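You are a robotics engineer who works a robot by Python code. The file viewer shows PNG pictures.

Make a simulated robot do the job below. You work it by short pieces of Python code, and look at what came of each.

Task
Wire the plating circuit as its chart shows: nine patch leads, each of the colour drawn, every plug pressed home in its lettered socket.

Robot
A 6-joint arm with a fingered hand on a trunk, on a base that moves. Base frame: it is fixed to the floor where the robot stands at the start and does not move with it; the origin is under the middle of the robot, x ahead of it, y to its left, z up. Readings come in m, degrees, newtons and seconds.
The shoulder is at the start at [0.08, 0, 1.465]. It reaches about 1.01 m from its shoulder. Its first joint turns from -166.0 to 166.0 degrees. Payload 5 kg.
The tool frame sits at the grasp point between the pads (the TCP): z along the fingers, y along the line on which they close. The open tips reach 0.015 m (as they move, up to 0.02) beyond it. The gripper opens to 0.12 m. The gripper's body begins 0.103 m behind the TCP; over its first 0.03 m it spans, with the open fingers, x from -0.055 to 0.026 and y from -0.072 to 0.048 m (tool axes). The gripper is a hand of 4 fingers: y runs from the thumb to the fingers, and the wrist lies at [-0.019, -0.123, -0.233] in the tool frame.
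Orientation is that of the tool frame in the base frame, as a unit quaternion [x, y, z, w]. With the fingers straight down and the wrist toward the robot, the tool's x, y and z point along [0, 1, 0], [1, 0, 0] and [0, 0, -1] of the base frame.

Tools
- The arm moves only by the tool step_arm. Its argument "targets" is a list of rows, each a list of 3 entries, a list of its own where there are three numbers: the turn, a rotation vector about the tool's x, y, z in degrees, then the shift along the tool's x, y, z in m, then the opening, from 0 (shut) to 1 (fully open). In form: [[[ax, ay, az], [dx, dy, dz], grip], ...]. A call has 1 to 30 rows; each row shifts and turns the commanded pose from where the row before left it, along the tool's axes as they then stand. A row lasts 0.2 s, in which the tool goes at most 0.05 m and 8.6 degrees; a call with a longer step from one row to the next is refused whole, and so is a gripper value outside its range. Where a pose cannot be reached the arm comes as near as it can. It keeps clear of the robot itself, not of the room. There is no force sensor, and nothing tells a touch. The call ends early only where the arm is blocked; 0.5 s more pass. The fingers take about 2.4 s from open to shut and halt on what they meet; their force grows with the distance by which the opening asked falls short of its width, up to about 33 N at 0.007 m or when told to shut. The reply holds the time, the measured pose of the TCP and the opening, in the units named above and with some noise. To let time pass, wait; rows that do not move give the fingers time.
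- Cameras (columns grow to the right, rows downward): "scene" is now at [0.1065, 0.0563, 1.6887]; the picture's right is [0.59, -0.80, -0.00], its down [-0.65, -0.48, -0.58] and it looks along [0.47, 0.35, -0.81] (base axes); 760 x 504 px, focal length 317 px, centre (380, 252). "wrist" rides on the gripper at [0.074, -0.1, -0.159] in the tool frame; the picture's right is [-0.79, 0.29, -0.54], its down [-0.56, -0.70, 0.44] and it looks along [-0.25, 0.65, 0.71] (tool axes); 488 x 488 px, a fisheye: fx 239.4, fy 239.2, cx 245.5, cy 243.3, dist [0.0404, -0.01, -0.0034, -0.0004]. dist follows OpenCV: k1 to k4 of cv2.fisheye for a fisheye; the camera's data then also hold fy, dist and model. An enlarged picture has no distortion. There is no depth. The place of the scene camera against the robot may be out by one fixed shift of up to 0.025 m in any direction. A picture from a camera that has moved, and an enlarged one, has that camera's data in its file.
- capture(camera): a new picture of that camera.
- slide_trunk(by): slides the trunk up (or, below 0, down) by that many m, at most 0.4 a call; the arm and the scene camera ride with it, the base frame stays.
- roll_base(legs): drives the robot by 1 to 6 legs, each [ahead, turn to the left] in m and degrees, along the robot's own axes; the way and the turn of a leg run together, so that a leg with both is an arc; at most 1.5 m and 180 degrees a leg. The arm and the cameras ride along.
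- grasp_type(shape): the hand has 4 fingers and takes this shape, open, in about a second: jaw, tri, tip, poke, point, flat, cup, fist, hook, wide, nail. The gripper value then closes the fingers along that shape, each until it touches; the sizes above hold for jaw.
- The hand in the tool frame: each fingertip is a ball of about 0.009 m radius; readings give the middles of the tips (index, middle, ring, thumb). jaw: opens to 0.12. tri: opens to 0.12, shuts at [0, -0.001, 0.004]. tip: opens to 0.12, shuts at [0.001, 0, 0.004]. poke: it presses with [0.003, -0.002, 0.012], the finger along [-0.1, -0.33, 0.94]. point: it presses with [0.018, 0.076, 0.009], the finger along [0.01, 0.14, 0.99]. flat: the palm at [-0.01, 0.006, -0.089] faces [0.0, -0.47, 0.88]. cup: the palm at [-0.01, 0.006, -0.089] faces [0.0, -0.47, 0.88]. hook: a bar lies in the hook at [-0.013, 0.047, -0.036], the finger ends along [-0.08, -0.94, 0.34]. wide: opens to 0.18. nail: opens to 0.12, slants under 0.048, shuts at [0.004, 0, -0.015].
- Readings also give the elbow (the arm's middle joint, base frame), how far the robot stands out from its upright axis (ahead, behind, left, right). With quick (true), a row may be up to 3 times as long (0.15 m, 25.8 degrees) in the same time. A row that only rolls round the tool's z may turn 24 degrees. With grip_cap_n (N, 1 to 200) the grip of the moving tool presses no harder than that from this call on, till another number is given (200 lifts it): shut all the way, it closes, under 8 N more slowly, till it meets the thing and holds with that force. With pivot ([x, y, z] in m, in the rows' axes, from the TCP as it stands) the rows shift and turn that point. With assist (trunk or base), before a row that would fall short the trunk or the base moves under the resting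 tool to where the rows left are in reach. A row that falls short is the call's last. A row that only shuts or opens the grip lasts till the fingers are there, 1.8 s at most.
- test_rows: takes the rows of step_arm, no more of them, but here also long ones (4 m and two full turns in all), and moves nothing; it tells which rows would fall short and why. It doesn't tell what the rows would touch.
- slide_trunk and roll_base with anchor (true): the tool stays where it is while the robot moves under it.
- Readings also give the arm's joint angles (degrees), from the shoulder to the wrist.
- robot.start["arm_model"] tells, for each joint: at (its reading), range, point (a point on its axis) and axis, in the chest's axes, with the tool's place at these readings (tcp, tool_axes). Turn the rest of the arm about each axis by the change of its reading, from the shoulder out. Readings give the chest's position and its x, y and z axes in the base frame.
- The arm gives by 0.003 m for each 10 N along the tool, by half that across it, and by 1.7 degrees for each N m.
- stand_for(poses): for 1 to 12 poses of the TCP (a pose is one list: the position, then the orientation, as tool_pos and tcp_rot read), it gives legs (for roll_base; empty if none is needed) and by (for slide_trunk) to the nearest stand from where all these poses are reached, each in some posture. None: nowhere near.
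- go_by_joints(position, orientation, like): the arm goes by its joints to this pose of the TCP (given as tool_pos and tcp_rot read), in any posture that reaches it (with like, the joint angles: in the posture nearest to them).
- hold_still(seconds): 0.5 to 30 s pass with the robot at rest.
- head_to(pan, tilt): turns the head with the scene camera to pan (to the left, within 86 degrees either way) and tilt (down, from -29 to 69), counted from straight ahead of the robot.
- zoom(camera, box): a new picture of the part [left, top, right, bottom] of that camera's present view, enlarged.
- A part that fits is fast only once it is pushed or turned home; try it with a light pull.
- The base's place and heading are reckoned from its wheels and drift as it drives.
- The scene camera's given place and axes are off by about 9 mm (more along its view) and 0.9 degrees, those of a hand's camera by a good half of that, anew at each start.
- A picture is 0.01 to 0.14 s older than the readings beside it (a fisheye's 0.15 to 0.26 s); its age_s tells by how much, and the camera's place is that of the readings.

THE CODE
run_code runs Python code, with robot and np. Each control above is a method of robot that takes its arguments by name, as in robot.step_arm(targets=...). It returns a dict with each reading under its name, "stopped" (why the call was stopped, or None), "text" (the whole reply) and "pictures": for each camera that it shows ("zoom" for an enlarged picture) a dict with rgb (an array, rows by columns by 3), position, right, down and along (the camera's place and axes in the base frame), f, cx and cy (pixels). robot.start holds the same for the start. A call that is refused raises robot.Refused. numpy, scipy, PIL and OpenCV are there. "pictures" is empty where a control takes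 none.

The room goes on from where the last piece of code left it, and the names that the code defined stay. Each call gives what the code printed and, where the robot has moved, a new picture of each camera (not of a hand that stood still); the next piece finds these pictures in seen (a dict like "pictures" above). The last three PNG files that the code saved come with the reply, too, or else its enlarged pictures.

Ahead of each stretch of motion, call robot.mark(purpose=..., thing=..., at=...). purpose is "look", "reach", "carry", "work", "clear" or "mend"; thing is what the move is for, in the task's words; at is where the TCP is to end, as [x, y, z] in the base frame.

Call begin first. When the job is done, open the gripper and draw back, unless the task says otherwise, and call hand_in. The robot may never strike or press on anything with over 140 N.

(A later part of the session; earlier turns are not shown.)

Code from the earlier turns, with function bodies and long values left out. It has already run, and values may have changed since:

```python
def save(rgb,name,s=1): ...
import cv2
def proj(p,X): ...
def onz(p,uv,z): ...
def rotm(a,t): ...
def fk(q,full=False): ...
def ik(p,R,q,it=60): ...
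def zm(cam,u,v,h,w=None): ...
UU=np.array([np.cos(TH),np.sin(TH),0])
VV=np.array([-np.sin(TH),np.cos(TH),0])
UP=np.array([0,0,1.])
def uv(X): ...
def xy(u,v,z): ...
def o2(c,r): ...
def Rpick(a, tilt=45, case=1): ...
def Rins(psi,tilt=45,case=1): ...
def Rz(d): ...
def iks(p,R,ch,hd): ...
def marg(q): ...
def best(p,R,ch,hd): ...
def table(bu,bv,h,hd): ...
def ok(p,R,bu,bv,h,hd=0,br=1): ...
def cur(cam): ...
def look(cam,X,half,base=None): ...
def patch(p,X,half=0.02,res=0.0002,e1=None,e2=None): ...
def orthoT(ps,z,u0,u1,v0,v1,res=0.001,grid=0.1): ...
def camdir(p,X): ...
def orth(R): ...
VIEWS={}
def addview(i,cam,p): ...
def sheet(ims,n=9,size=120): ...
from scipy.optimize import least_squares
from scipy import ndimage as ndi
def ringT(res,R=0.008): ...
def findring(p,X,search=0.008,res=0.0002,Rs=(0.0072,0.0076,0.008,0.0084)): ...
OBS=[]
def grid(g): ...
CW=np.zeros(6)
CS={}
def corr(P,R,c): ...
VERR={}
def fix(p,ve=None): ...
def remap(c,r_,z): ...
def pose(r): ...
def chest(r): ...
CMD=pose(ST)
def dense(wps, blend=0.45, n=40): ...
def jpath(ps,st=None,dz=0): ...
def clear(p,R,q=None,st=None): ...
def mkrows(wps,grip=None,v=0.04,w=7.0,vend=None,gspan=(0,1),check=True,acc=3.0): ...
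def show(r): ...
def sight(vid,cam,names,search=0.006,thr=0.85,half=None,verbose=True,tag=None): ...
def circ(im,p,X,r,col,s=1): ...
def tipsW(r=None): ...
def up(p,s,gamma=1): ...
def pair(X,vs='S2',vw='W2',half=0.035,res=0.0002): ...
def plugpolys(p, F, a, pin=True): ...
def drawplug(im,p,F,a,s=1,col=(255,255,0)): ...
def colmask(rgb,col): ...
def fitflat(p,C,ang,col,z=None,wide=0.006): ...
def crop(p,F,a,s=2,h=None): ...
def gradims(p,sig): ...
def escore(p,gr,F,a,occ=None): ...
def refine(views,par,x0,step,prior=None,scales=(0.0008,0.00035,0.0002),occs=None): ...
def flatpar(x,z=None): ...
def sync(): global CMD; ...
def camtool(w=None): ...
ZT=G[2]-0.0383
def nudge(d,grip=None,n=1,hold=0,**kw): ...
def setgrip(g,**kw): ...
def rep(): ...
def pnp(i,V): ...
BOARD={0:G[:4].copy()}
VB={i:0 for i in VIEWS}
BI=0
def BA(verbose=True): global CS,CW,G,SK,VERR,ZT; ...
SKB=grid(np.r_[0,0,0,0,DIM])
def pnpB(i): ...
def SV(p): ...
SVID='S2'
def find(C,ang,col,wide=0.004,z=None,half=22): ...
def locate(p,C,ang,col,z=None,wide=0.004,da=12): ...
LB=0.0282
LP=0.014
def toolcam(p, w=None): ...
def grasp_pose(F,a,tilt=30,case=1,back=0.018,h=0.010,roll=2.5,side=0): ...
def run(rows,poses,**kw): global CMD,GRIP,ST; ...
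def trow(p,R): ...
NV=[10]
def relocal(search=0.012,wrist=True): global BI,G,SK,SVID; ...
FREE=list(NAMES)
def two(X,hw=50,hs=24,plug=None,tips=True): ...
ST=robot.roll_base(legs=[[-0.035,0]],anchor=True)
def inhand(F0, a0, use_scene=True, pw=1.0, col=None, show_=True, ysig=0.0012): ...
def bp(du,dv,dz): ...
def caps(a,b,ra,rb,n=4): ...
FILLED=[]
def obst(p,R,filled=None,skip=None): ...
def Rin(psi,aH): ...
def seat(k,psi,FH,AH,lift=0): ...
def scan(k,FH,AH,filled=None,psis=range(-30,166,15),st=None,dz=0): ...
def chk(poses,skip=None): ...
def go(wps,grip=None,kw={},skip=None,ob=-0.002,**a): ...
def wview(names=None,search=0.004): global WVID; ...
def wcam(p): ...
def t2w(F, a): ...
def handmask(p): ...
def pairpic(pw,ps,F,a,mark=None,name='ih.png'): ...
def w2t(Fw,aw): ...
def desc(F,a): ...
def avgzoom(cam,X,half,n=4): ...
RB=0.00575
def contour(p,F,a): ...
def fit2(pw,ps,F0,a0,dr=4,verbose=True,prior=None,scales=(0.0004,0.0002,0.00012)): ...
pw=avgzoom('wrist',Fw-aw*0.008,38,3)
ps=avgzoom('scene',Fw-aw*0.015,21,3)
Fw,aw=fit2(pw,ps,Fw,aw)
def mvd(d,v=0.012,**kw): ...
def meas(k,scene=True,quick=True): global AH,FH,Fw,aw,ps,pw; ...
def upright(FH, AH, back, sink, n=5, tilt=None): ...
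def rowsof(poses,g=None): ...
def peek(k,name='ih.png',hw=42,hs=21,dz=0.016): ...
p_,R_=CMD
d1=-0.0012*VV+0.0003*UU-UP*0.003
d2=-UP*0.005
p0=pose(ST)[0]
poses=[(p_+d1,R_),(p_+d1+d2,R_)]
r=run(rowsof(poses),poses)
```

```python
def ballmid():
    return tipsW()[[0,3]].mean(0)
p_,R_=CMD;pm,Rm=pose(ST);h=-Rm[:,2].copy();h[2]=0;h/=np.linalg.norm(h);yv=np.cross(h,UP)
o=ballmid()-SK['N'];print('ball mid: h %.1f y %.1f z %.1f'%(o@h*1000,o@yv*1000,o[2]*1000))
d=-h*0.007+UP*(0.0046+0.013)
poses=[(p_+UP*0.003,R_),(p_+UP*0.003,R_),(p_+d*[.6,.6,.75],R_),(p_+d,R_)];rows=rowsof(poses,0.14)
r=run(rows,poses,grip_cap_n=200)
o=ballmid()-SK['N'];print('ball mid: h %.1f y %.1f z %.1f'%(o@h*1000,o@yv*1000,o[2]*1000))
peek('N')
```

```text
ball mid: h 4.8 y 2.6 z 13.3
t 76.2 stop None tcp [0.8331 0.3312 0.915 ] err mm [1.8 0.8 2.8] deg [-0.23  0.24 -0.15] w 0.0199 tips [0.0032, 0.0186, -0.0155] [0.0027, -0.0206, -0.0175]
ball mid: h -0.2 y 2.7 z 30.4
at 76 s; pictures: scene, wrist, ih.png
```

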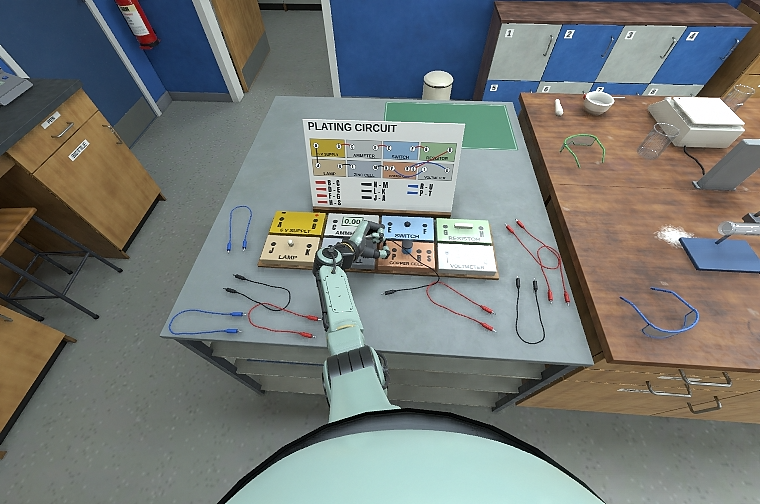

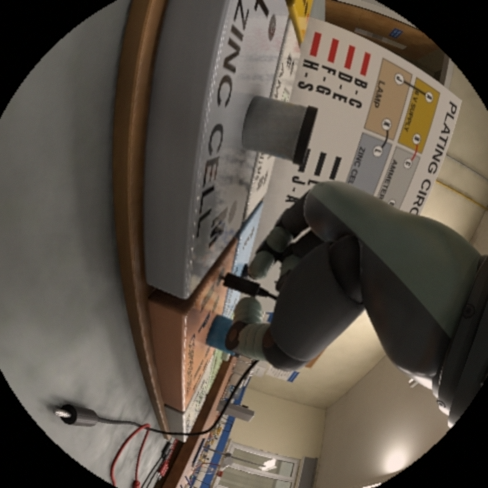

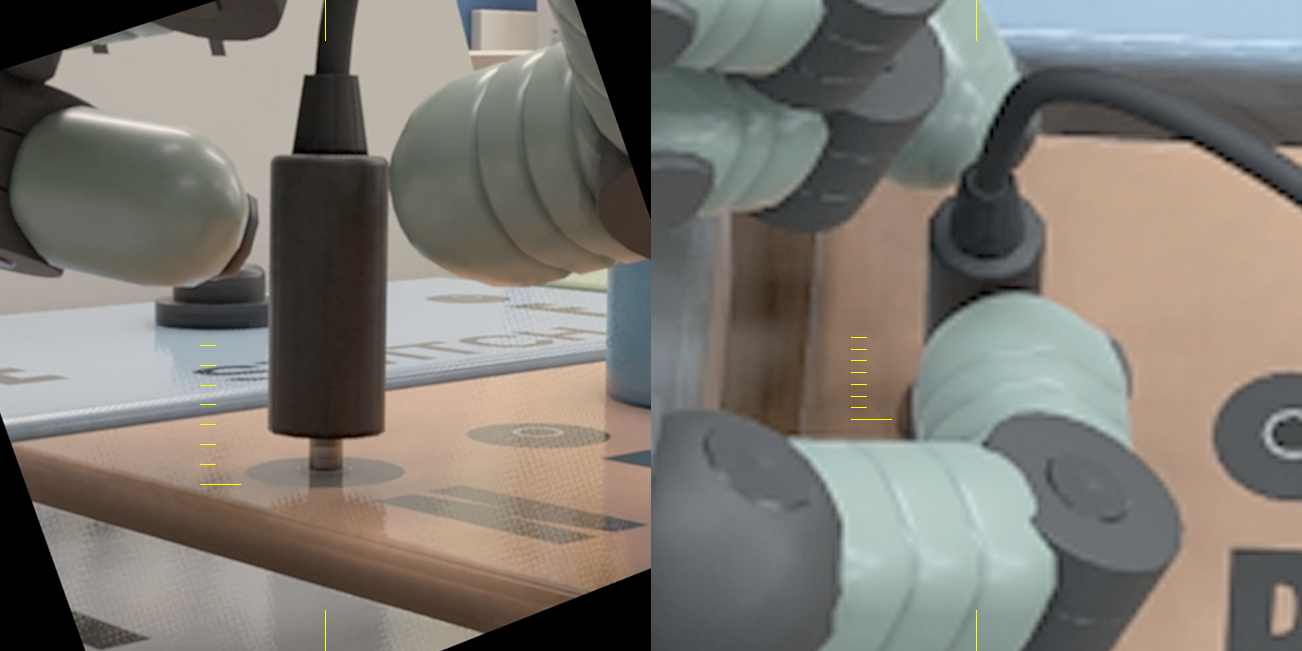

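```python
p_,R_=CMD;poses=[(p_-UP*0.003-h*0.0005,R_)]*2;rows=rowsof(poses,0.1);rows[1][2]=0.0
r=run(rows,poses,grip_cap_n=30)
r=mvd(-UP*0.009,v=0.003)
peek('N')
```

```text
t 77.9 stop None tcp [0.8342 0.3299 0.9109] err mm [ 2.8 -0.1  1.7] deg [-0.2   0.14  0.01] w 0.0051 tips [0.0058, 0.0117, -0.0145] [0.0028, -0.0124, -0.0168]
t 78.9 stop None tcp [0.8335 0.3317 0.9085] err mm [2.1 1.7 8.3] deg [-0.49  0.31  0.41] w 0.0057 tips [0.0058, 0.0117, -0.0145] [0.0014, -0.013, -0.0192]
   asked [ 0.  0. -9.] went [-0.7  1.8 -2.4]
at 79 s; pictures: scene, wrist, ih.png
```

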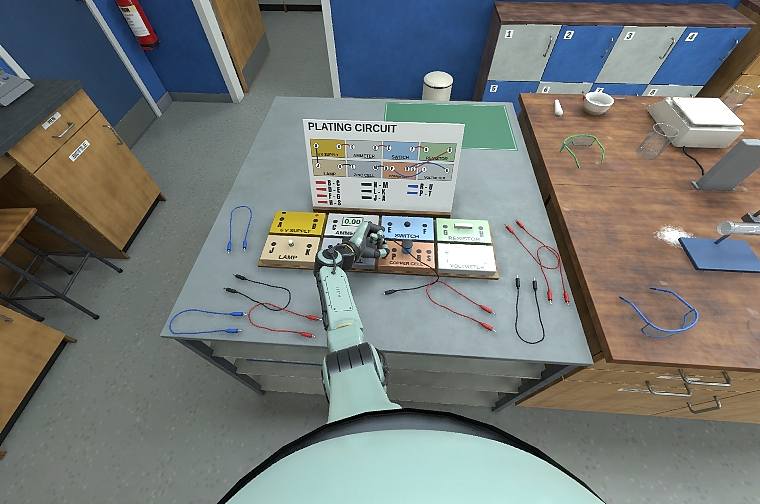

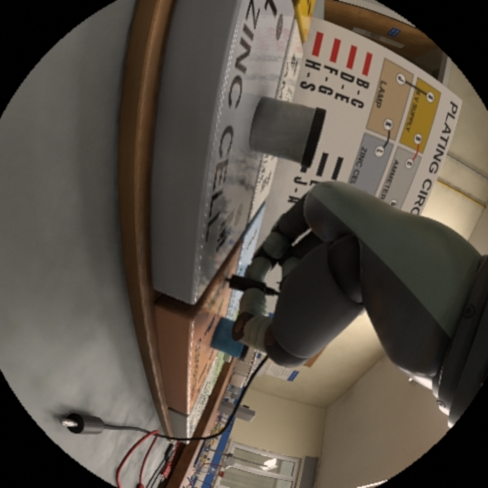

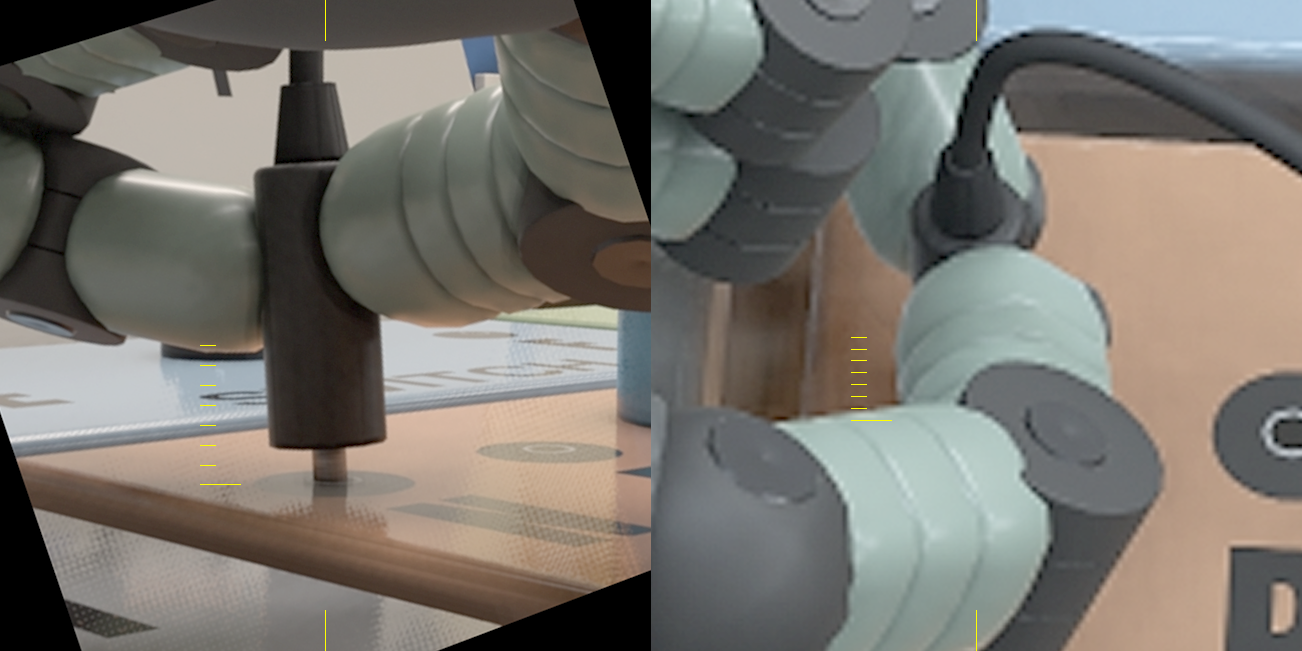

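```python
r=mvd(-0.003*UU-0.001*VV,v=0.002,hold=1)
peek('N')
```

```text
t 79.6 stop None tcp [0.8329 0.3305 0.9052] err mm [4.5 1.6 5. ] deg [-0.52  0.42  0.25] w 0.0057 tips [0.0058, 0.0117, -0.0145] [0.002, -0.0135, -0.0182]
   asked [-3. -1. -0.] went [-0.5 -1.1 -3.3]
at 80 s; pictures: scene, wrist, ih.png
```

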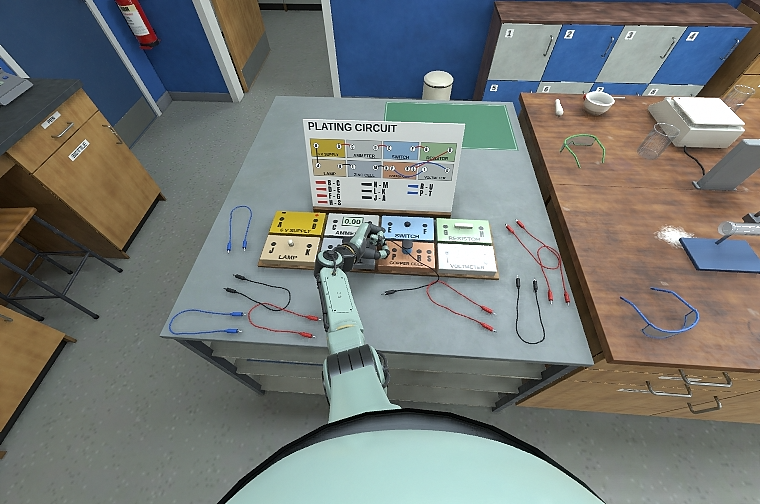

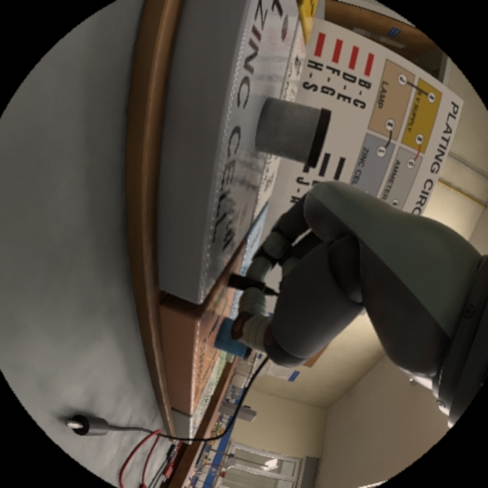

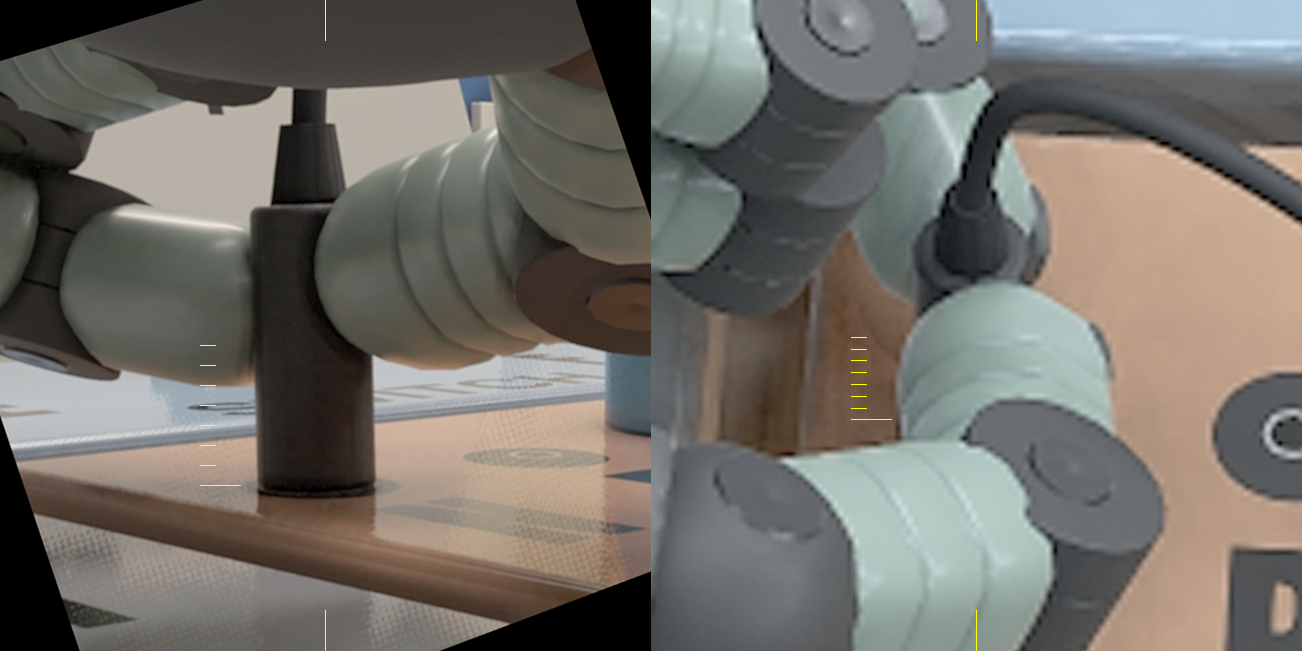

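```python
p_,R_=CMD;poses=[(p_+UP*0.002+0.002*UU,R_),(p_+UP*0.004+0.002*UU,R_),(p_+UP*0.007+0.002*UU,R_),(p_+UP*0.010+0.002*UU,R_)]
r=run(rowsof(poses),poses,grip_cap_n=2)
peek('N')
```

```text
t 81.6 stop None tcp [0.8309 0.3296 0.911 ] err mm [0.5 0.6 0.8] deg [-0.33  0.07 -0.09] w 0.0068 tips [0.0049, 0.0121, -0.0135] [0.0038, -0.0143, -0.0167]
at 82 s; pictures: scene, wrist, ih.png
```

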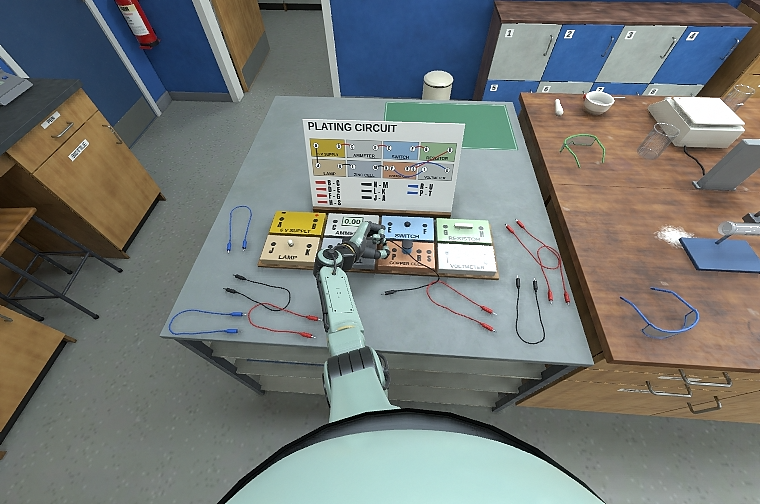

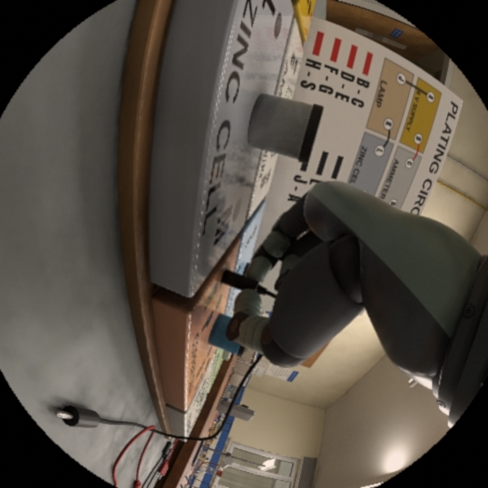

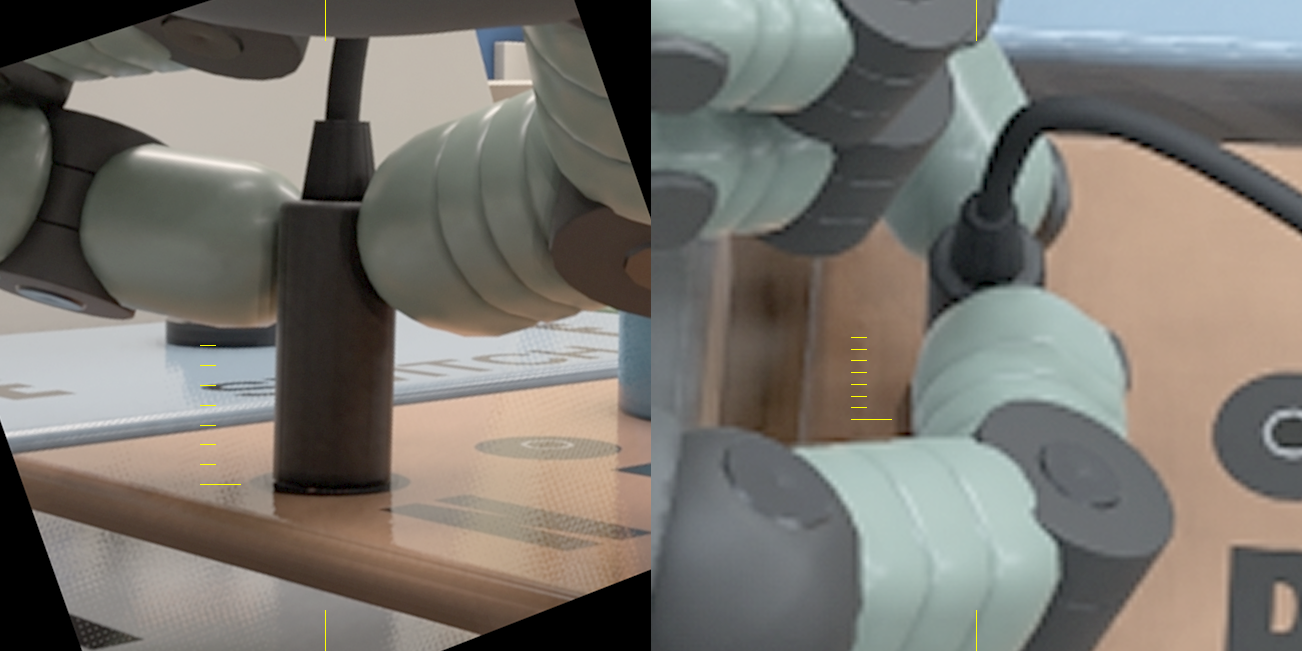

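```python
FILLED.append('N');FREE.remove('N')
def px2(c,r_,z=None): return onz(SV(cur('scene')),(c,r_),ZT+RB if z is None else z)
def findpx(c,r_,ang,col,wide=0.008,da=16,z=None):
    C=px2(c,r_,z);p=avgzoom('scene',C,21,2);F,a,an,s=locate(p,C,ang,col,z,wide,da);print('plug',uv(F),'ang %.1f score %.1f'%(an,s),'shift',(uv(F-a*LB/2-C)*1000).round(1));save(crop(p,F,a),'a.png');return F,a
Fa,aa=findpx(392,292.5,98,'k')
FH0=np.array([0.0235,-0.004,-0.0075]);AH0=np.array([np.sin(np.radians(62)),0,np.cos(np.radians(62))]);FHs=np.array([0.004,-0.002,-0.015])+AH0*0.019+np.array([-AH0[2],0,AH0[0]])*0.006
for dz in (-0.06,-0.1,-0.14):
    print('dz',dz);scan('M',FHs,AH0,psis=(-5,0,5,10),dz=dz)
    for t in (0,15,30):
        p,R=grasp_pose(Fa,aa,t,1);q=jpath([(p,R)],dz=dz)[0];print('  tilt',t,q.round(0),round(marg(q)))
```

```text
plug [0.6803 0.335  0.8571] ang 111.3 score 22.5 shift [-2.1  6.8  0. ]
dz -0.06
M None -5:[zinc 8, brd 10, ch 99, m -] 0:[zinc 5, brd 10, ch 99, m 32 j6 -73] 5:[zinc 1, brd 10, ch 99, m 42 j6 -70] 10:[zinc -3, brd 10, ch 99, m 46 j6 -66]
  tilt 0 [ 11.   3.   0.  97.  20. -66. -31.] 20
  tilt 15 [ 17.   7.   0.  90.  34. -72. -33.] 24
  tilt 30 [ 22.  12.   0.  80.  46. -77. -34.] 28
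dz -0.1
M None -5:[zinc 8, brd 10, ch 99, m 35 j6 -80] 0:[zinc 5, brd 10, ch 99, m 38 j6 -77] 5:[zinc 1, brd 10, ch 99, m 42 j6 -73] 10:[zinc -3, brd 10, ch 99, m 45 j6 -69]
  tilt 0 [ 11.   4.   0. 103.  19. -72. -29.] 20
  tilt 15 [ 17.   8.   0.  96.  33. -78. -29.] 24
  tilt 30 [ 22.  12.   0.  87.  45. -82. -29.] 28
dz -0.14
M None -5:[zinc 8, brd 10, ch 99, m 32 j6 -83] 0:[zinc 5, brd 10, ch 99, m 35 j6 -80] 5:[zinc 1, brd 10, ch 99, m 39 j6 -76] 10:[zinc -3, brd 10, ch 99, m 43 j6 -72]
  tilt 0 [ 11.   5.   0. 108.  18. -78. -27.] 22
  tilt 15 [ 17.   9.   0. 102.  32. -83. -26.] 25
  tilt 30 [ 22.  12.   0.  93.  45. -87. -24.] 28
at 82 s; pictures: a.png
```

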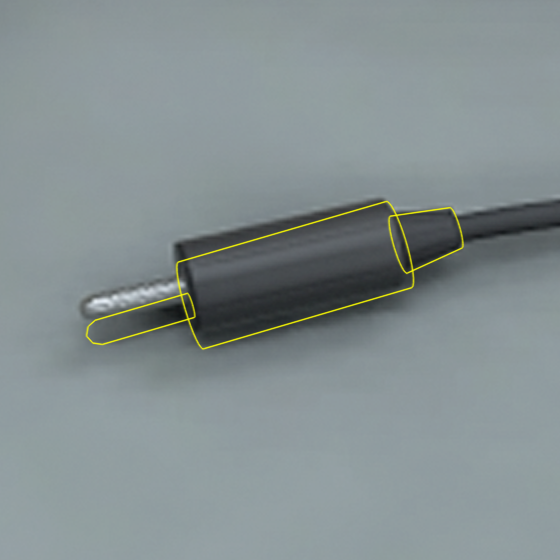

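```python
def locate(p,C,ang,col,z=None,wide=0.004,da=12):
    z=ZT+RB if z is None else z;c=uv(C)*1000;M=cv2.GaussianBlur(colmask(p['rgb'],col),(0,0),1)
    F,a=flatpar([c[0],c[1],ang],z);gr=gradims(p,max(0.8,0.0009*p['f']/((F-p['position'])@p['along'])))
    def fill(F,a):
        n=np.cross(a,UP);P=np.array([F+a*s+n*t for s in np.linspace(-LB+.003,-.003,5) for t in (-.004,0,.004)]);m=proj(p,P)
        return ndi.map_coordinates(M,[m[:,1]-.5,m[:,0]-.5],order=1).mean()
    g=np.arange(-wide,wide+1e-9,0.002)*1000;cand=[]
    for i in g:
        for j in g:
            for k in np.arange(-da,da+1,5):
                x=[c[0]+i,c[1]+j,ang+k];F,a=flatpar(x,z);fl=fill(F,a)
                if fl>0.5:cand.append((escore(p,gr,F,a)+10*fl,x))
    cand.sort(key=lambda t:-t[0]);par=lambda y:flatpar(y,z)
    x,s=max([refine([p],par,x,[1,1,2]) for s,x in cand[:3]],key=lambda t:t[1])
    for it in range(2):
        n=np.array([-np.sin(np.radians(x[2])),np.cos(np.radians(x[2])),0]);t=np.array([n[1],-n[0],0])
        x,s=max([(x,s)]+[refine([p],par,x+n*dn+t*dt+[0,0,dk],[.6,.6,1.5],scales=(0.0004,0.0002)) for dn,dt,dk in ((1,0,5),(-1,0,-5),(1.3,0,0),(-1.3,0,0),(0,2,0),(0,-2,0))],key=lambda t:t[1])
    F,a=flatpar(x,z);return F,a,x[2],s
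Fa,aa=findpx(389,292.5,105,'k',0.004,10)
```

```text
plug [0.6829 0.3361 0.8571] ang 106.6 score 27.0 shift [-0.1 -1.7  0. ]
at 82 s; pictures: a.png
```

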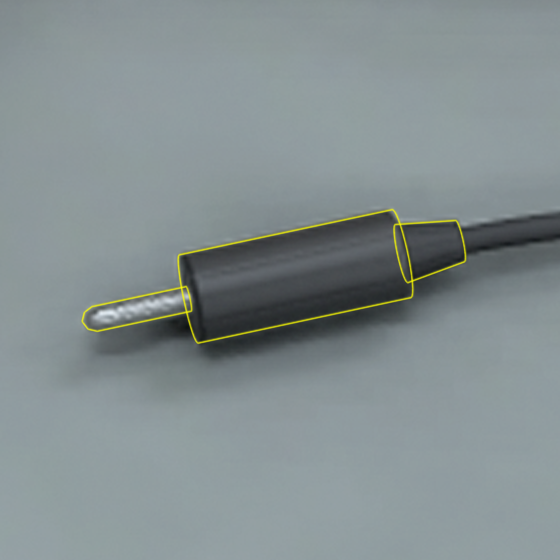

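```python
def away(dh=0.03,dz=0.03):
    p,R=CMD;h=-R[:,2].copy();h[2]=0;h/=np.linalg.norm(h);return [(p+h*0.002+UP*0.002,R,0.001),(p+h*dh+UP*dz,R)]
def newscene():
    global SVID
    NV[0]+=1;i='S%d'%NV[0];VB[i]=BI;n=sight(i,'scene',FREE,0.004,verbose=False)
    if n>=3:BA(False);SVID=i;print(i,n,(VERR[i][:3]*1000).round(1),np.degrees(VERR[i][3:]).round(2))
    else:OBS[:]=[o for o in OBS if o[0]!=i];print('scene: few sockets',n)
robot.mark(purpose='clear',thing='black plug in N',at=(CMD[0]+UP*0.03).tolist())
r=setgrip(0.18,grip_cap_n=200);sync()
pg,Rg=grasp_pose(Fa,aa,15,1,back=0.020,roll=1.2)
robot.mark(purpose='reach',thing='black lead, second plug',at=pg.tolist())
r=go(away(0.025,0.04)[1:]+[(pg+UP*0.125,Rg)],0.18,skip='N')
ST=robot.slide_trunk(by=-0.10);sync();show(ST);WVID=None
newscene();wview()
def wfind(F,a,col,z=None):
    p=avgzoom('wrist',F-a*0.012,45,1);ang=np.degrees(np.arctan2(a@VV,a@UU));F2,a2,an,s=locate(p,F-a*LB/2,ang,col,z,0.002,5)
    print('wrist fit shift',(uv(F2-F)*1000).round(1),'dang %.1f score %.1f'%(an-ang,s));save(crop(p,F2,a2),'b.png');return F2,a2
two(Fa-aa*0.018,60,24,plug=(Fa,aa))
```

```text
t 83.8 stop None tcp [0.8305 0.3295 0.9105] err mm [0.  0.6 0.3] deg [-0.33  0.07 -0.09] w 0.0224 tips [0.0041, 0.0195, -0.0152] [0.0031, -0.0212, -0.0158]
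plan: rows 15 margin 24 jump 2 min|j6| 51 clear [0.015 0.125 0.014] qend [ 16.   8.   0. 101.  29. -80. -22.]
nearest obstacle zinc 20
t 87.1 stop None tcp [0.6899 0.3184 0.9706] err mm [0.7 0.6 0.8] deg [0.1  0.07 0.15] w 0.0224 tips [0.0041, 0.0195, -0.0152] [0.0031, -0.0212, -0.0158]
t 88.9 stop None tcp [0.6907 0.3183 0.8718] err mm [0. 0. 0.] deg [0. 0. 0.] w 0.0224 tips [0.0041, 0.0195, -0.0152] [0.0031, -0.0212, -0.0158]
S16 17 [-0.2  0.1  0.1] [0.02 0.   0.  ]
W17 9 ABCDEJKLM [-0.05 -1.08 -0.39] [-0.05  0.04  0.08] CW [-0.0003 -0.0016 -0.0028  0.0019 -0.0034 -0.0058] G [ 0.826   0.3685  0.8895 -0.4405]
at 89 s; pictures: scene, wrist, two.png
```

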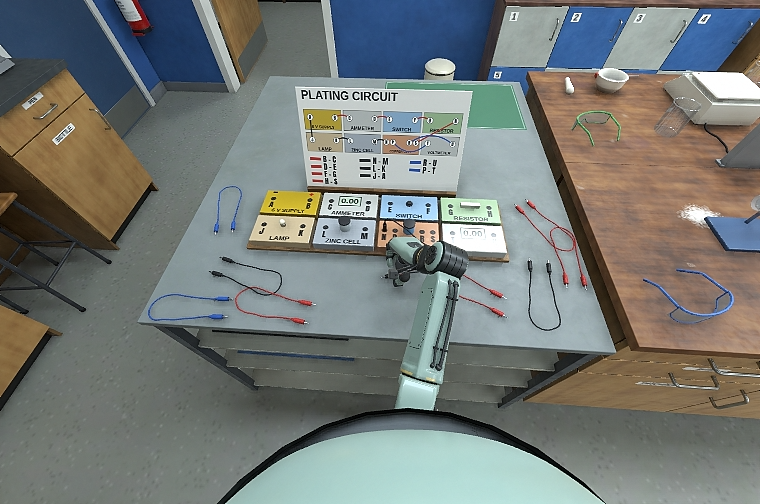

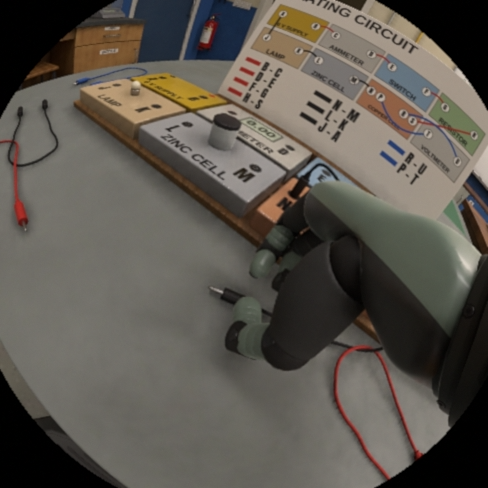

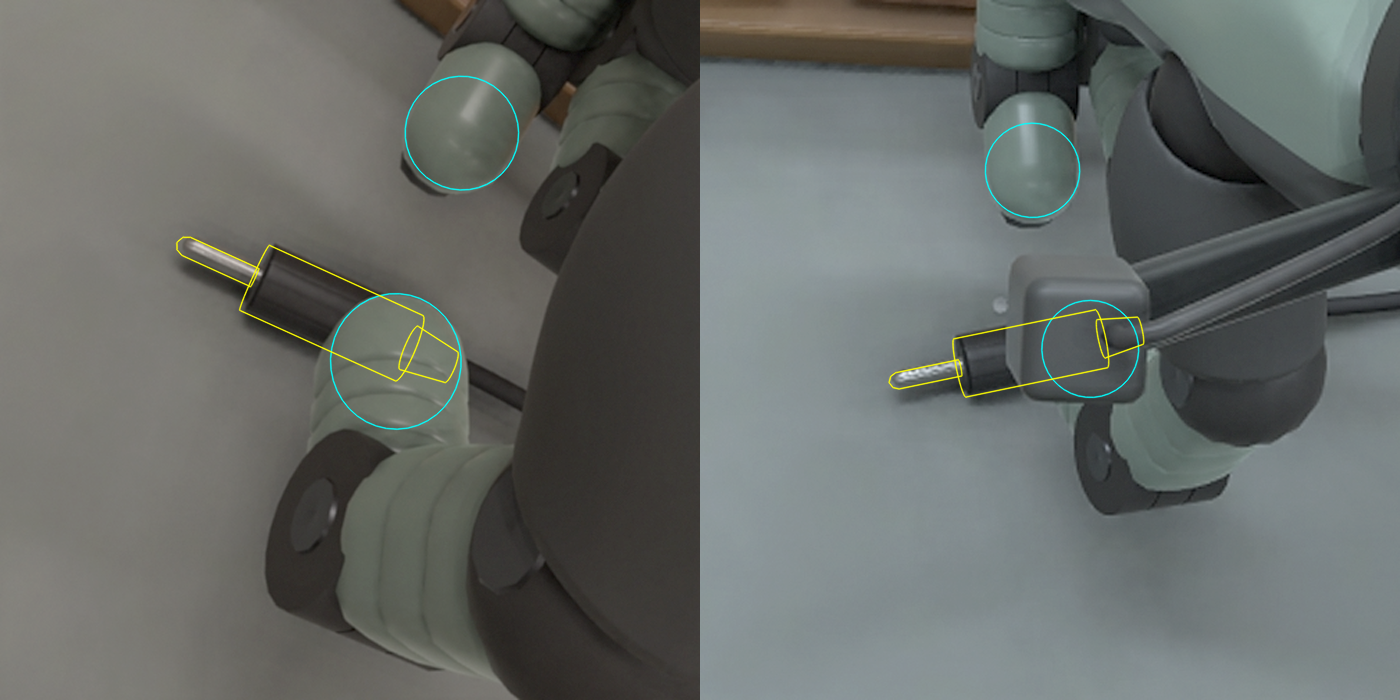

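```python
def pick(F,a,tilt,case=1,back=0.020,side=0.0015,g=0.16,lift=0.04,name='plug',pre=None):
    pg,Rg=grasp_pose(F,a,tilt,case,back=back,roll=1.2,side=side,h=0.0088)
    robot.mark(purpose='reach',thing=name,at=pg.tolist())
    go((pre or [])+[(pg+UP*0.012,Rg),(pg,Rg)],g,v=0.02,check=False,gspan=(0,.3))
    T=tipsW()[[0,3]];print('tips above table',((T[:,2]-ZT)*1000).round(1),'mid-plug',(uv(T.mean(0)-(F-a*back))*1000).round(1))
    setgrip(0,grip_cap_n=5)
    robot.mark(purpose='carry',thing=name,at=(pg+UP*lift).tolist())
    n=int(round(lift/0.008));r=nudge([0,0,lift],n=n);T=np.array(r['fingertips']);print('tip gap %.1f'%(1000*np.linalg.norm(T[0]-T[3])));sync()
    t=np.radians(90-tilt);A=np.array([case*np.sin(t),0,np.cos(t)]);mid=(T[0]+T[3])/2
    return mid+np.array([0,-0.002,0])+A*(back-0.001)+np.array([-case*A[2],0,abs(A[0])])*0.0055,A
FH,AH=pick(Fa,aa,15,1,name='black lead, second plug')
def coarse(pw,F0,a0,rng=(-30,30)):
    # search the swing about the closing line and the slide along the axis, in the tool frame
    T=np.array(ST['fingertips']);mid=(T[0]+T[3])/2+[0,-0.002,0];q=toolcam(fix(pw['raw']));q['rgb']=pw['rgb'];gr=gradims(q,max(0.8,0.0007*q['f']/0.18));c=[]
    t0=np.degrees(np.arctan2(a0[0],a0[2]));sg=np.sign(t0)
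    for t in np.radians(t0+np.arange(rng[0],rng[1]+1,3)):
        A=np.array([np.sin(t),0.02,np.cos(t)]);A/=np.linalg.norm(A);nn=np.array([-sg*A[2],0,sg*A[0]])
        for b in np.arange(0.010,0.027,0.001):
            for o in np.arange(0.001,0.0091,0.001):
                F=mid+A*b+nn*o;c.append((escore(q,gr,F,A),F,A))
    c.sort(key=lambda t:-t[0]);return c[0][1],c[0][2]
def avgzoom(cam,X,half,n=2):
    f_=wcam if cam=='wrist' else SV;b=f_(cur(cam));ps_=[look(cam,X,half,b) for i in range(n)];q=f_(ps_[0]);q['raw']=ps_[0];q['rgb']=np.mean([p['rgb'].astype(np.float32) for p in ps_],0);return q
def meas(k=None,scene=True,search=True,pw_=0.0,verbose=False):
    global FH,AH,Fw,aw,pw,ps
    wview();Fw,aw=t2w(FH,AH)
    if search:
        pw=avgzoom('wrist',Fw-aw*0.012,50,1);FH,AH=coarse(pw,FH,AH);Fw,aw=t2w(FH,AH)
    pw=avgzoom('wrist',Fw-aw*0.008,42,2);ps=avgzoom('scene',Fw-aw*0.012,21,2)
    Fw,aw=fit2(pw,ps if scene else None,Fw,aw,dr=2,verbose=verbose);pairpic(pw,ps,Fw,aw,SK[k] if k else None);FH,AH=w2t(Fw,aw);desc(FH,AH)
    if k:
        e=Fw+aw*(LP-0.0017)-SK[k];print('ball-socket mm',(uv(e)*1000).round(1),'axis',uv(aw).round(3),'lean %.1f'%np.degrees(np.arccos(-aw[2])));return e
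meas(verbose=True)
```

```text
plan: rows 4 margin 24 jump 0 min|j6| 76 clear [ 0.001  0.248 -0.001] qend [ 16.   7.   0.  97.  30. -76. -24.]
nearest obstacle cu 57
t 90.2 stop None tcp [0.6902 0.3179 0.8445] err mm [-0.5 -0.3  1.2] deg [0.1  0.06 0.09] w 0.0184 tips [0.0044, 0.0185, -0.0147] [0.0031, -0.019, -0.017]
tips above table [ 9.1 10.3] mid-plug [1.2 0.4 3.7]
t 91.3 stop None tcp [0.6899 0.3167 0.8432] err mm [-0.7 -1.6 -0.1] deg [0.19 0.02 0.16] w 0.0086 tips [0.0052, 0.0107, -0.015] [0.0026, -0.0151, -0.0177]
t 92.8 stop None tcp [0.6896 0.3185 0.8837] err mm [-1.1  0.2  0.4] deg [0.1  0.06 0.09] w 0.0057 tips [0.0054, 0.0112, -0.0134] [0.0028, -0.0148, -0.0166]
tip gap 26.3
W18 8 ABCDJKLM [-0.21  0.22  0.66] [-0.02  0.11  0.01] CW [-0.0003 -0.0017 -0.0025  0.0018 -0.0032 -0.0058] G [ 0.8262  0.3684  0.8895 -0.4389]
   [ -0.   -0.5  -2.   -0.4 -12.8] 55.64 [676.8 348.8 893.7] cos -0.136
   [ -0.   -0.5  -2.   -0.4 -12.8] 55.64 [676.8 348.8 893.7] cos -0.136
   [ -0.   -0.5  -2.   -0.4 -12.7] 55.63 [676.7 348.8 893.8] cos -0.136
   [ 0.2 -0.5  1.8 -0.3 -0.2] 47.36 [680.2 349.7 887.9] cos 0.079
in hand F [21.8 -4.  -5.9] tilt 77.0 yaw -4.9 tip [35.4 -5.2 -2.8] grip back 19.4 off [-1.1 -0.5  4.7]
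at 93 s; pictures: scene, wrist, ih.png
```

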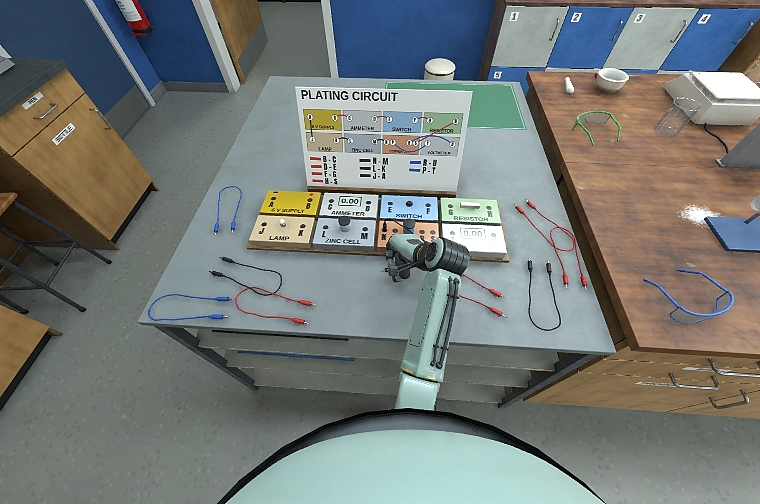

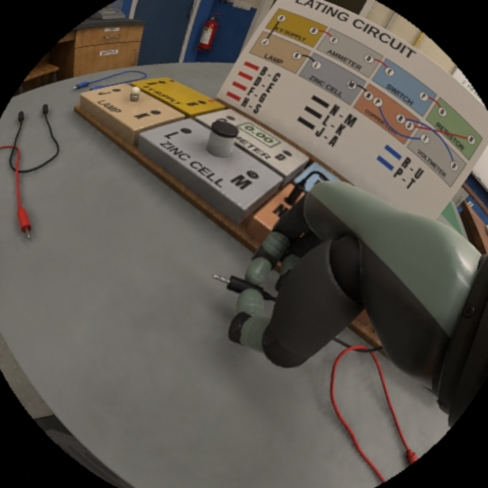

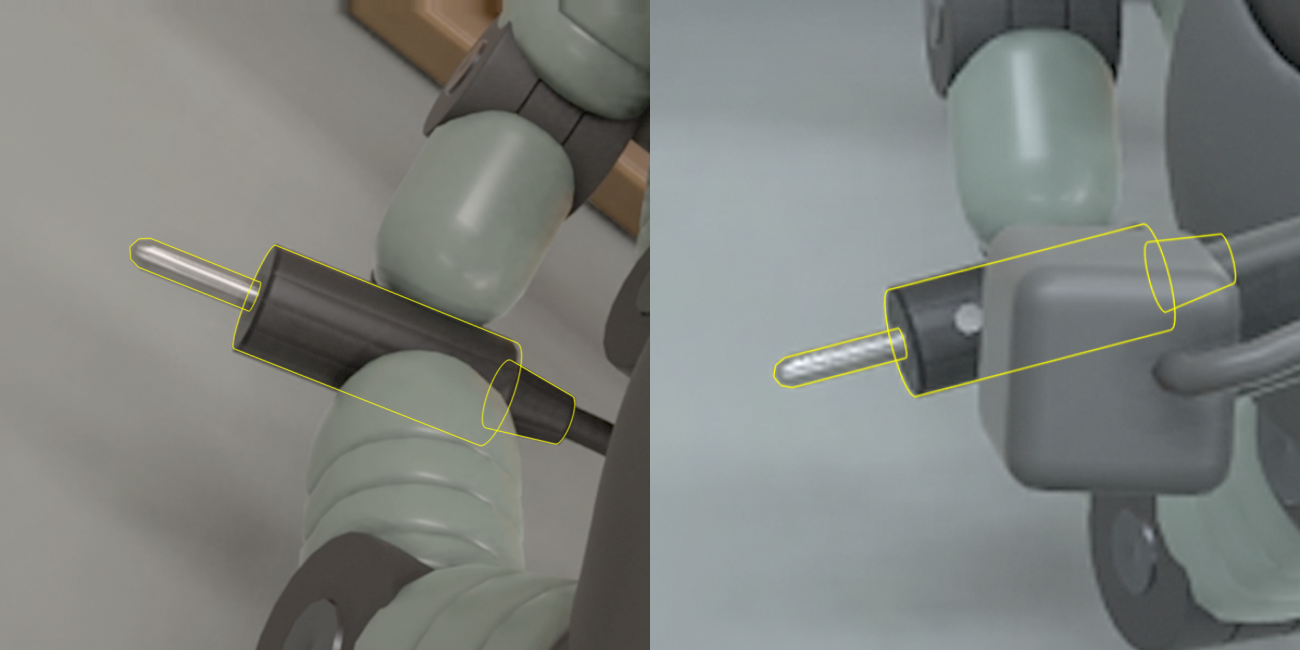

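```python
def Rhand(psi,phi,case=1,yaw=0):
    t=np.radians(phi);A=np.array([case*np.sin(t),np.radians(yaw),np.cos(t)]);return Rin(psi,A/np.linalg.norm(A))
def hoverpose(k,psi,phi,case=1,up_=0.008,tilt=84,back=None):
    R=Rhand(psi,phi,case);T=np.array(ST['fingertips']);mid=(T[0]+T[3])/2+[0,-0.002,0];t=np.radians(tilt);A=np.array([case*np.sin(t),0,np.cos(t)])
    b=(FH-mid)@AH if back is None else back
    tip=mid+A*(b+LP)+np.array([-case*A[2],0,abs(A[0])])*0.006
    return SK[k]+UP*up_-R@tip,R
ph,Rh=hoverpose('M',-3,61)
robot.mark(purpose='carry',thing='black lead, plug for socket M',at=ph.tolist())
r=go([(ph+UP*0.04-0.03*UU,Rh),(ph,Rh)],v=0.035,w=6)
e=meas('M',verbose=True)
```

```text
plan: rows 17 margin 25 jump 2 min|j6| 79 clear [0.022 0.112 0.031] qend [-24.  36.   0.  51. -67. -79.  16.]
nearest obstacle zinc 25
t 96.7 stop None tcp [0.8295 0.3802 0.9273] err mm [ 0.4 -0.5  0.6] deg [-0.24 -0.18 -0.  ] w 0.0045 tips [0.0052, 0.0109, -0.0137] [0.0033, -0.0147, -0.0157]
few sockets 2
   [-0.6  0.5  0.1  2.3 -7.1] 53.18 [826.5 402.2 898.5] cos -0.199
   [-0.6  0.5  0.9  2.3 -6.4] 53.14 [827.  401.4 898.4] cos -0.187
   [-0.6  0.5  0.9  2.3 -6.4] 53.14 [827.  401.4 898.4] cos -0.187
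   [-0.6  0.5  0.9  2.3 -6.4] 53.13 [827.  401.5 898.4] cos -0.187
in hand F [22.2 -3.9 -6.1] tilt 81.9 yaw -4.5 tip [36.  -5.  -4.1] grip back 19.1 off [-0.9 -0.5  5.9]
ball-socket mm [ 0.1 -1.8 10.6] axis [-0.059  0.357 -0.932] lean 21.2
at 97 s; pictures: scene, wrist, ih.png
```

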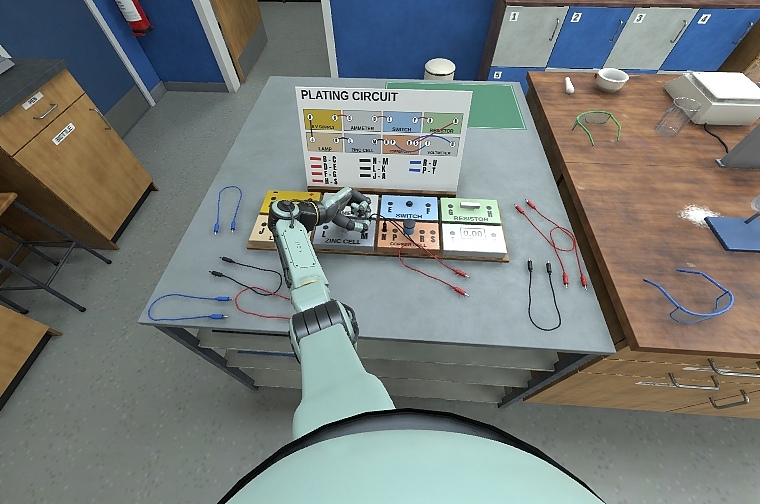

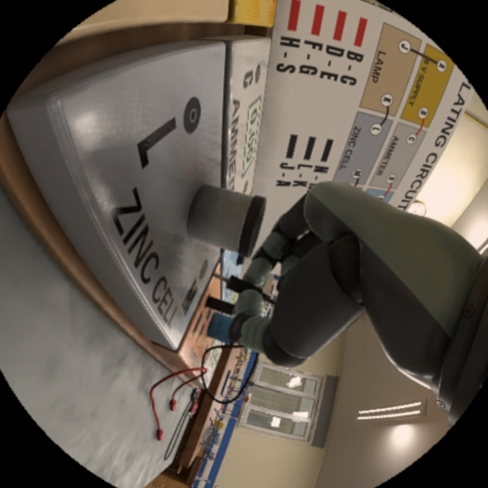

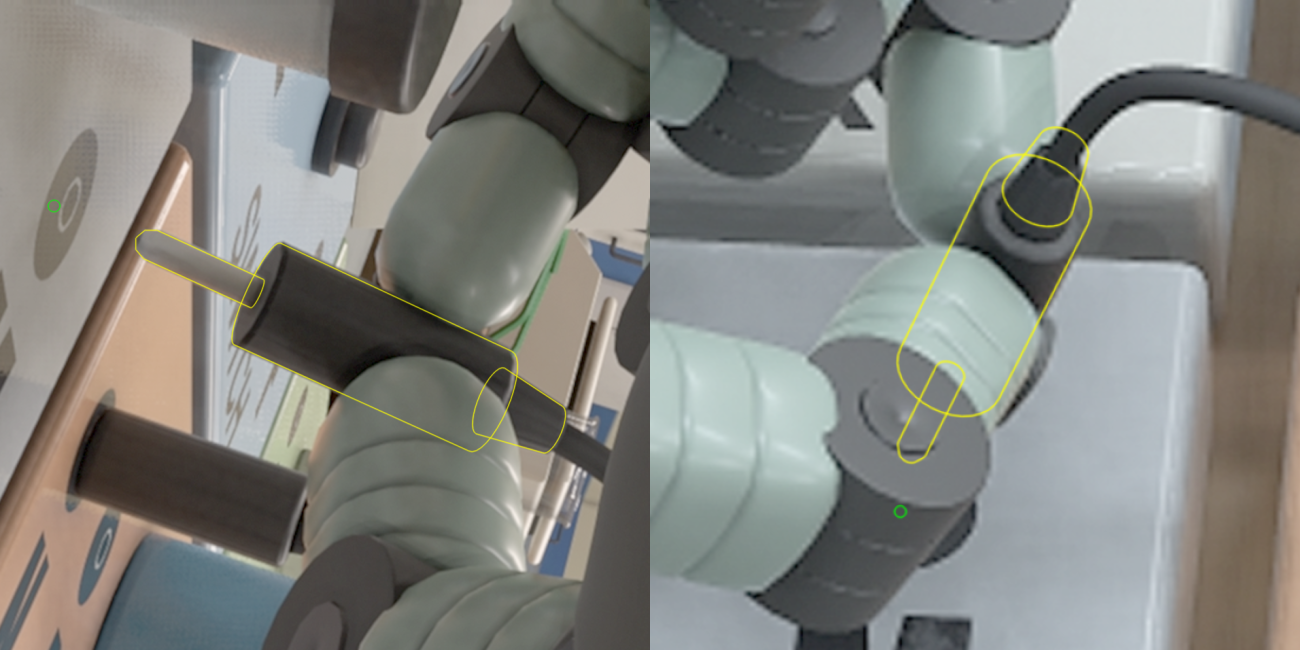

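```python
def wview(names=None,search=None,thr=0.8):
    global WVID
    NV[0]+=1;WVID='W%d'%NV[0];VB[WVID]=BI;p0=cur('wrist');addview(WVID,'wrist',p0);pf=fix(p0);got=[]
    for k in names or FREE:
        X=SK[k];d=X-pf['position'];D=np.linalg.norm(d);el=-d[2]/D
        if camdir(pf,X)[2]<0.42 or el<0.07 or (D>0.45 and el<0.3):continue
        s=search or float(np.clip((0.002+0.005*D)/el,0.004,0.018))
        try:p=look('wrist',X,float(np.clip(p0['f']*(0.008+0.016)/D,14,60)),pf)
        except robot.Refused:continue
        q=fix(p);Y,sc,im=findring(q,X,s,Rs=(0.008,))
        if sc>thr and np.linalg.norm(camdir(q,Y)-camdir(q,X))<0.004/D+0.008:OBS.append((WVID,k,camdir(q,Y)));got.append('%s%.2f'%(k,sc))
    if not got:WVID=None;print('no sockets');return
    BA(False);e=VERR[WVID];q=wcam(p0);res=[np.linalg.norm(np.cross(camdir(q,SK[k]),d))*np.linalg.norm(SK[k]-q['position'])*1000 for j,k,d in OBS if j==WVID]
    print(WVID,' '.join(got),'res %.2f'%max(res),(e[:3]*1000).round(1),np.degrees(e[3:]).round(2))
def pnpB(i):
    cam,P,R=VIEWS[i];g=BOARD[VB.setdefault(i,BI)];Rb=Rz(g[3]);o=[(k,d) for j,k,d in OBS if j==i]
    P,R=corr(P,R,CW if cam=='wrist' else CS.get(cam,np.zeros(6)));P=Rb.T@(P-xy(*g[:3]));R=Rb.T@R
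    pr=np.r_[[1/0.01]*3,[1/0.02]*3] if len(o)>=7 or cam!='wrist' else np.r_[[1/0.0012]*3,[1/0.004]*3]
    def f(x):
        P2,R2=corr(P,R,x);c=(np.array([SKB[k] for k,d in o])-P2)@R2;c/=np.linalg.norm(c,axis=1)[:,None];return np.r_[np.cross(c,np.array([d for k,d in o])).ravel()/(0.00012 if cam!='wrist' else 0.0003),x*pr]
    s=least_squares(f,np.zeros(6),loss='soft_l1',f_scale=2,x_scale='jac');C=np.linalg.inv(s.jac.T@s.jac)+np.diag(([0.0006]*3+[0.0025]*3) if cam=='wrist' else ([0.0004]*3+[0.0008]*3))**2
    if cam=='wrist' and len(o)<7:C=C*25
    return corr(P,R,s.x)+(np.linalg.cholesky(np.linalg.inv(C)).T,)
newscene();e=meas('M',search=False,verbose=True)
```

```text
S20 12 [-0.1  0.2  0.1] [ 0.02  0.   -0.  ]
W21 C0.89 L0.89 M0.86 res 0.01 [-1.7 -0.2  0.4] [-0.14  0.1   0.05]
   [-0.   0.  -0.6  0.   0.3] 56.96 [826.  402.2 897.3] cos -0.197
   [-0.   0.  -0.6  0.   0.3] 56.96 [826.  402.2 897.3] cos -0.197
   [-0.   0.  -0.6  0.   0.3] 56.96 [826.  402.2 897.3] cos -0.197
   [-0.   0.  -0.6  0.   0.3] 56.96 [826.  402.2 897.3] cos -0.197
in hand F [22.3 -4.2 -6.6] tilt 81.6 yaw -4.4 tip [36.1 -5.3 -4.6] grip back 19.2 off [-0.8 -0.9  5.3]
ball-socket mm [-0.4 -1.9  9.4] axis [-0.055  0.351 -0.935] lean 20.8
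at 97 s; pictures: ih.png
```

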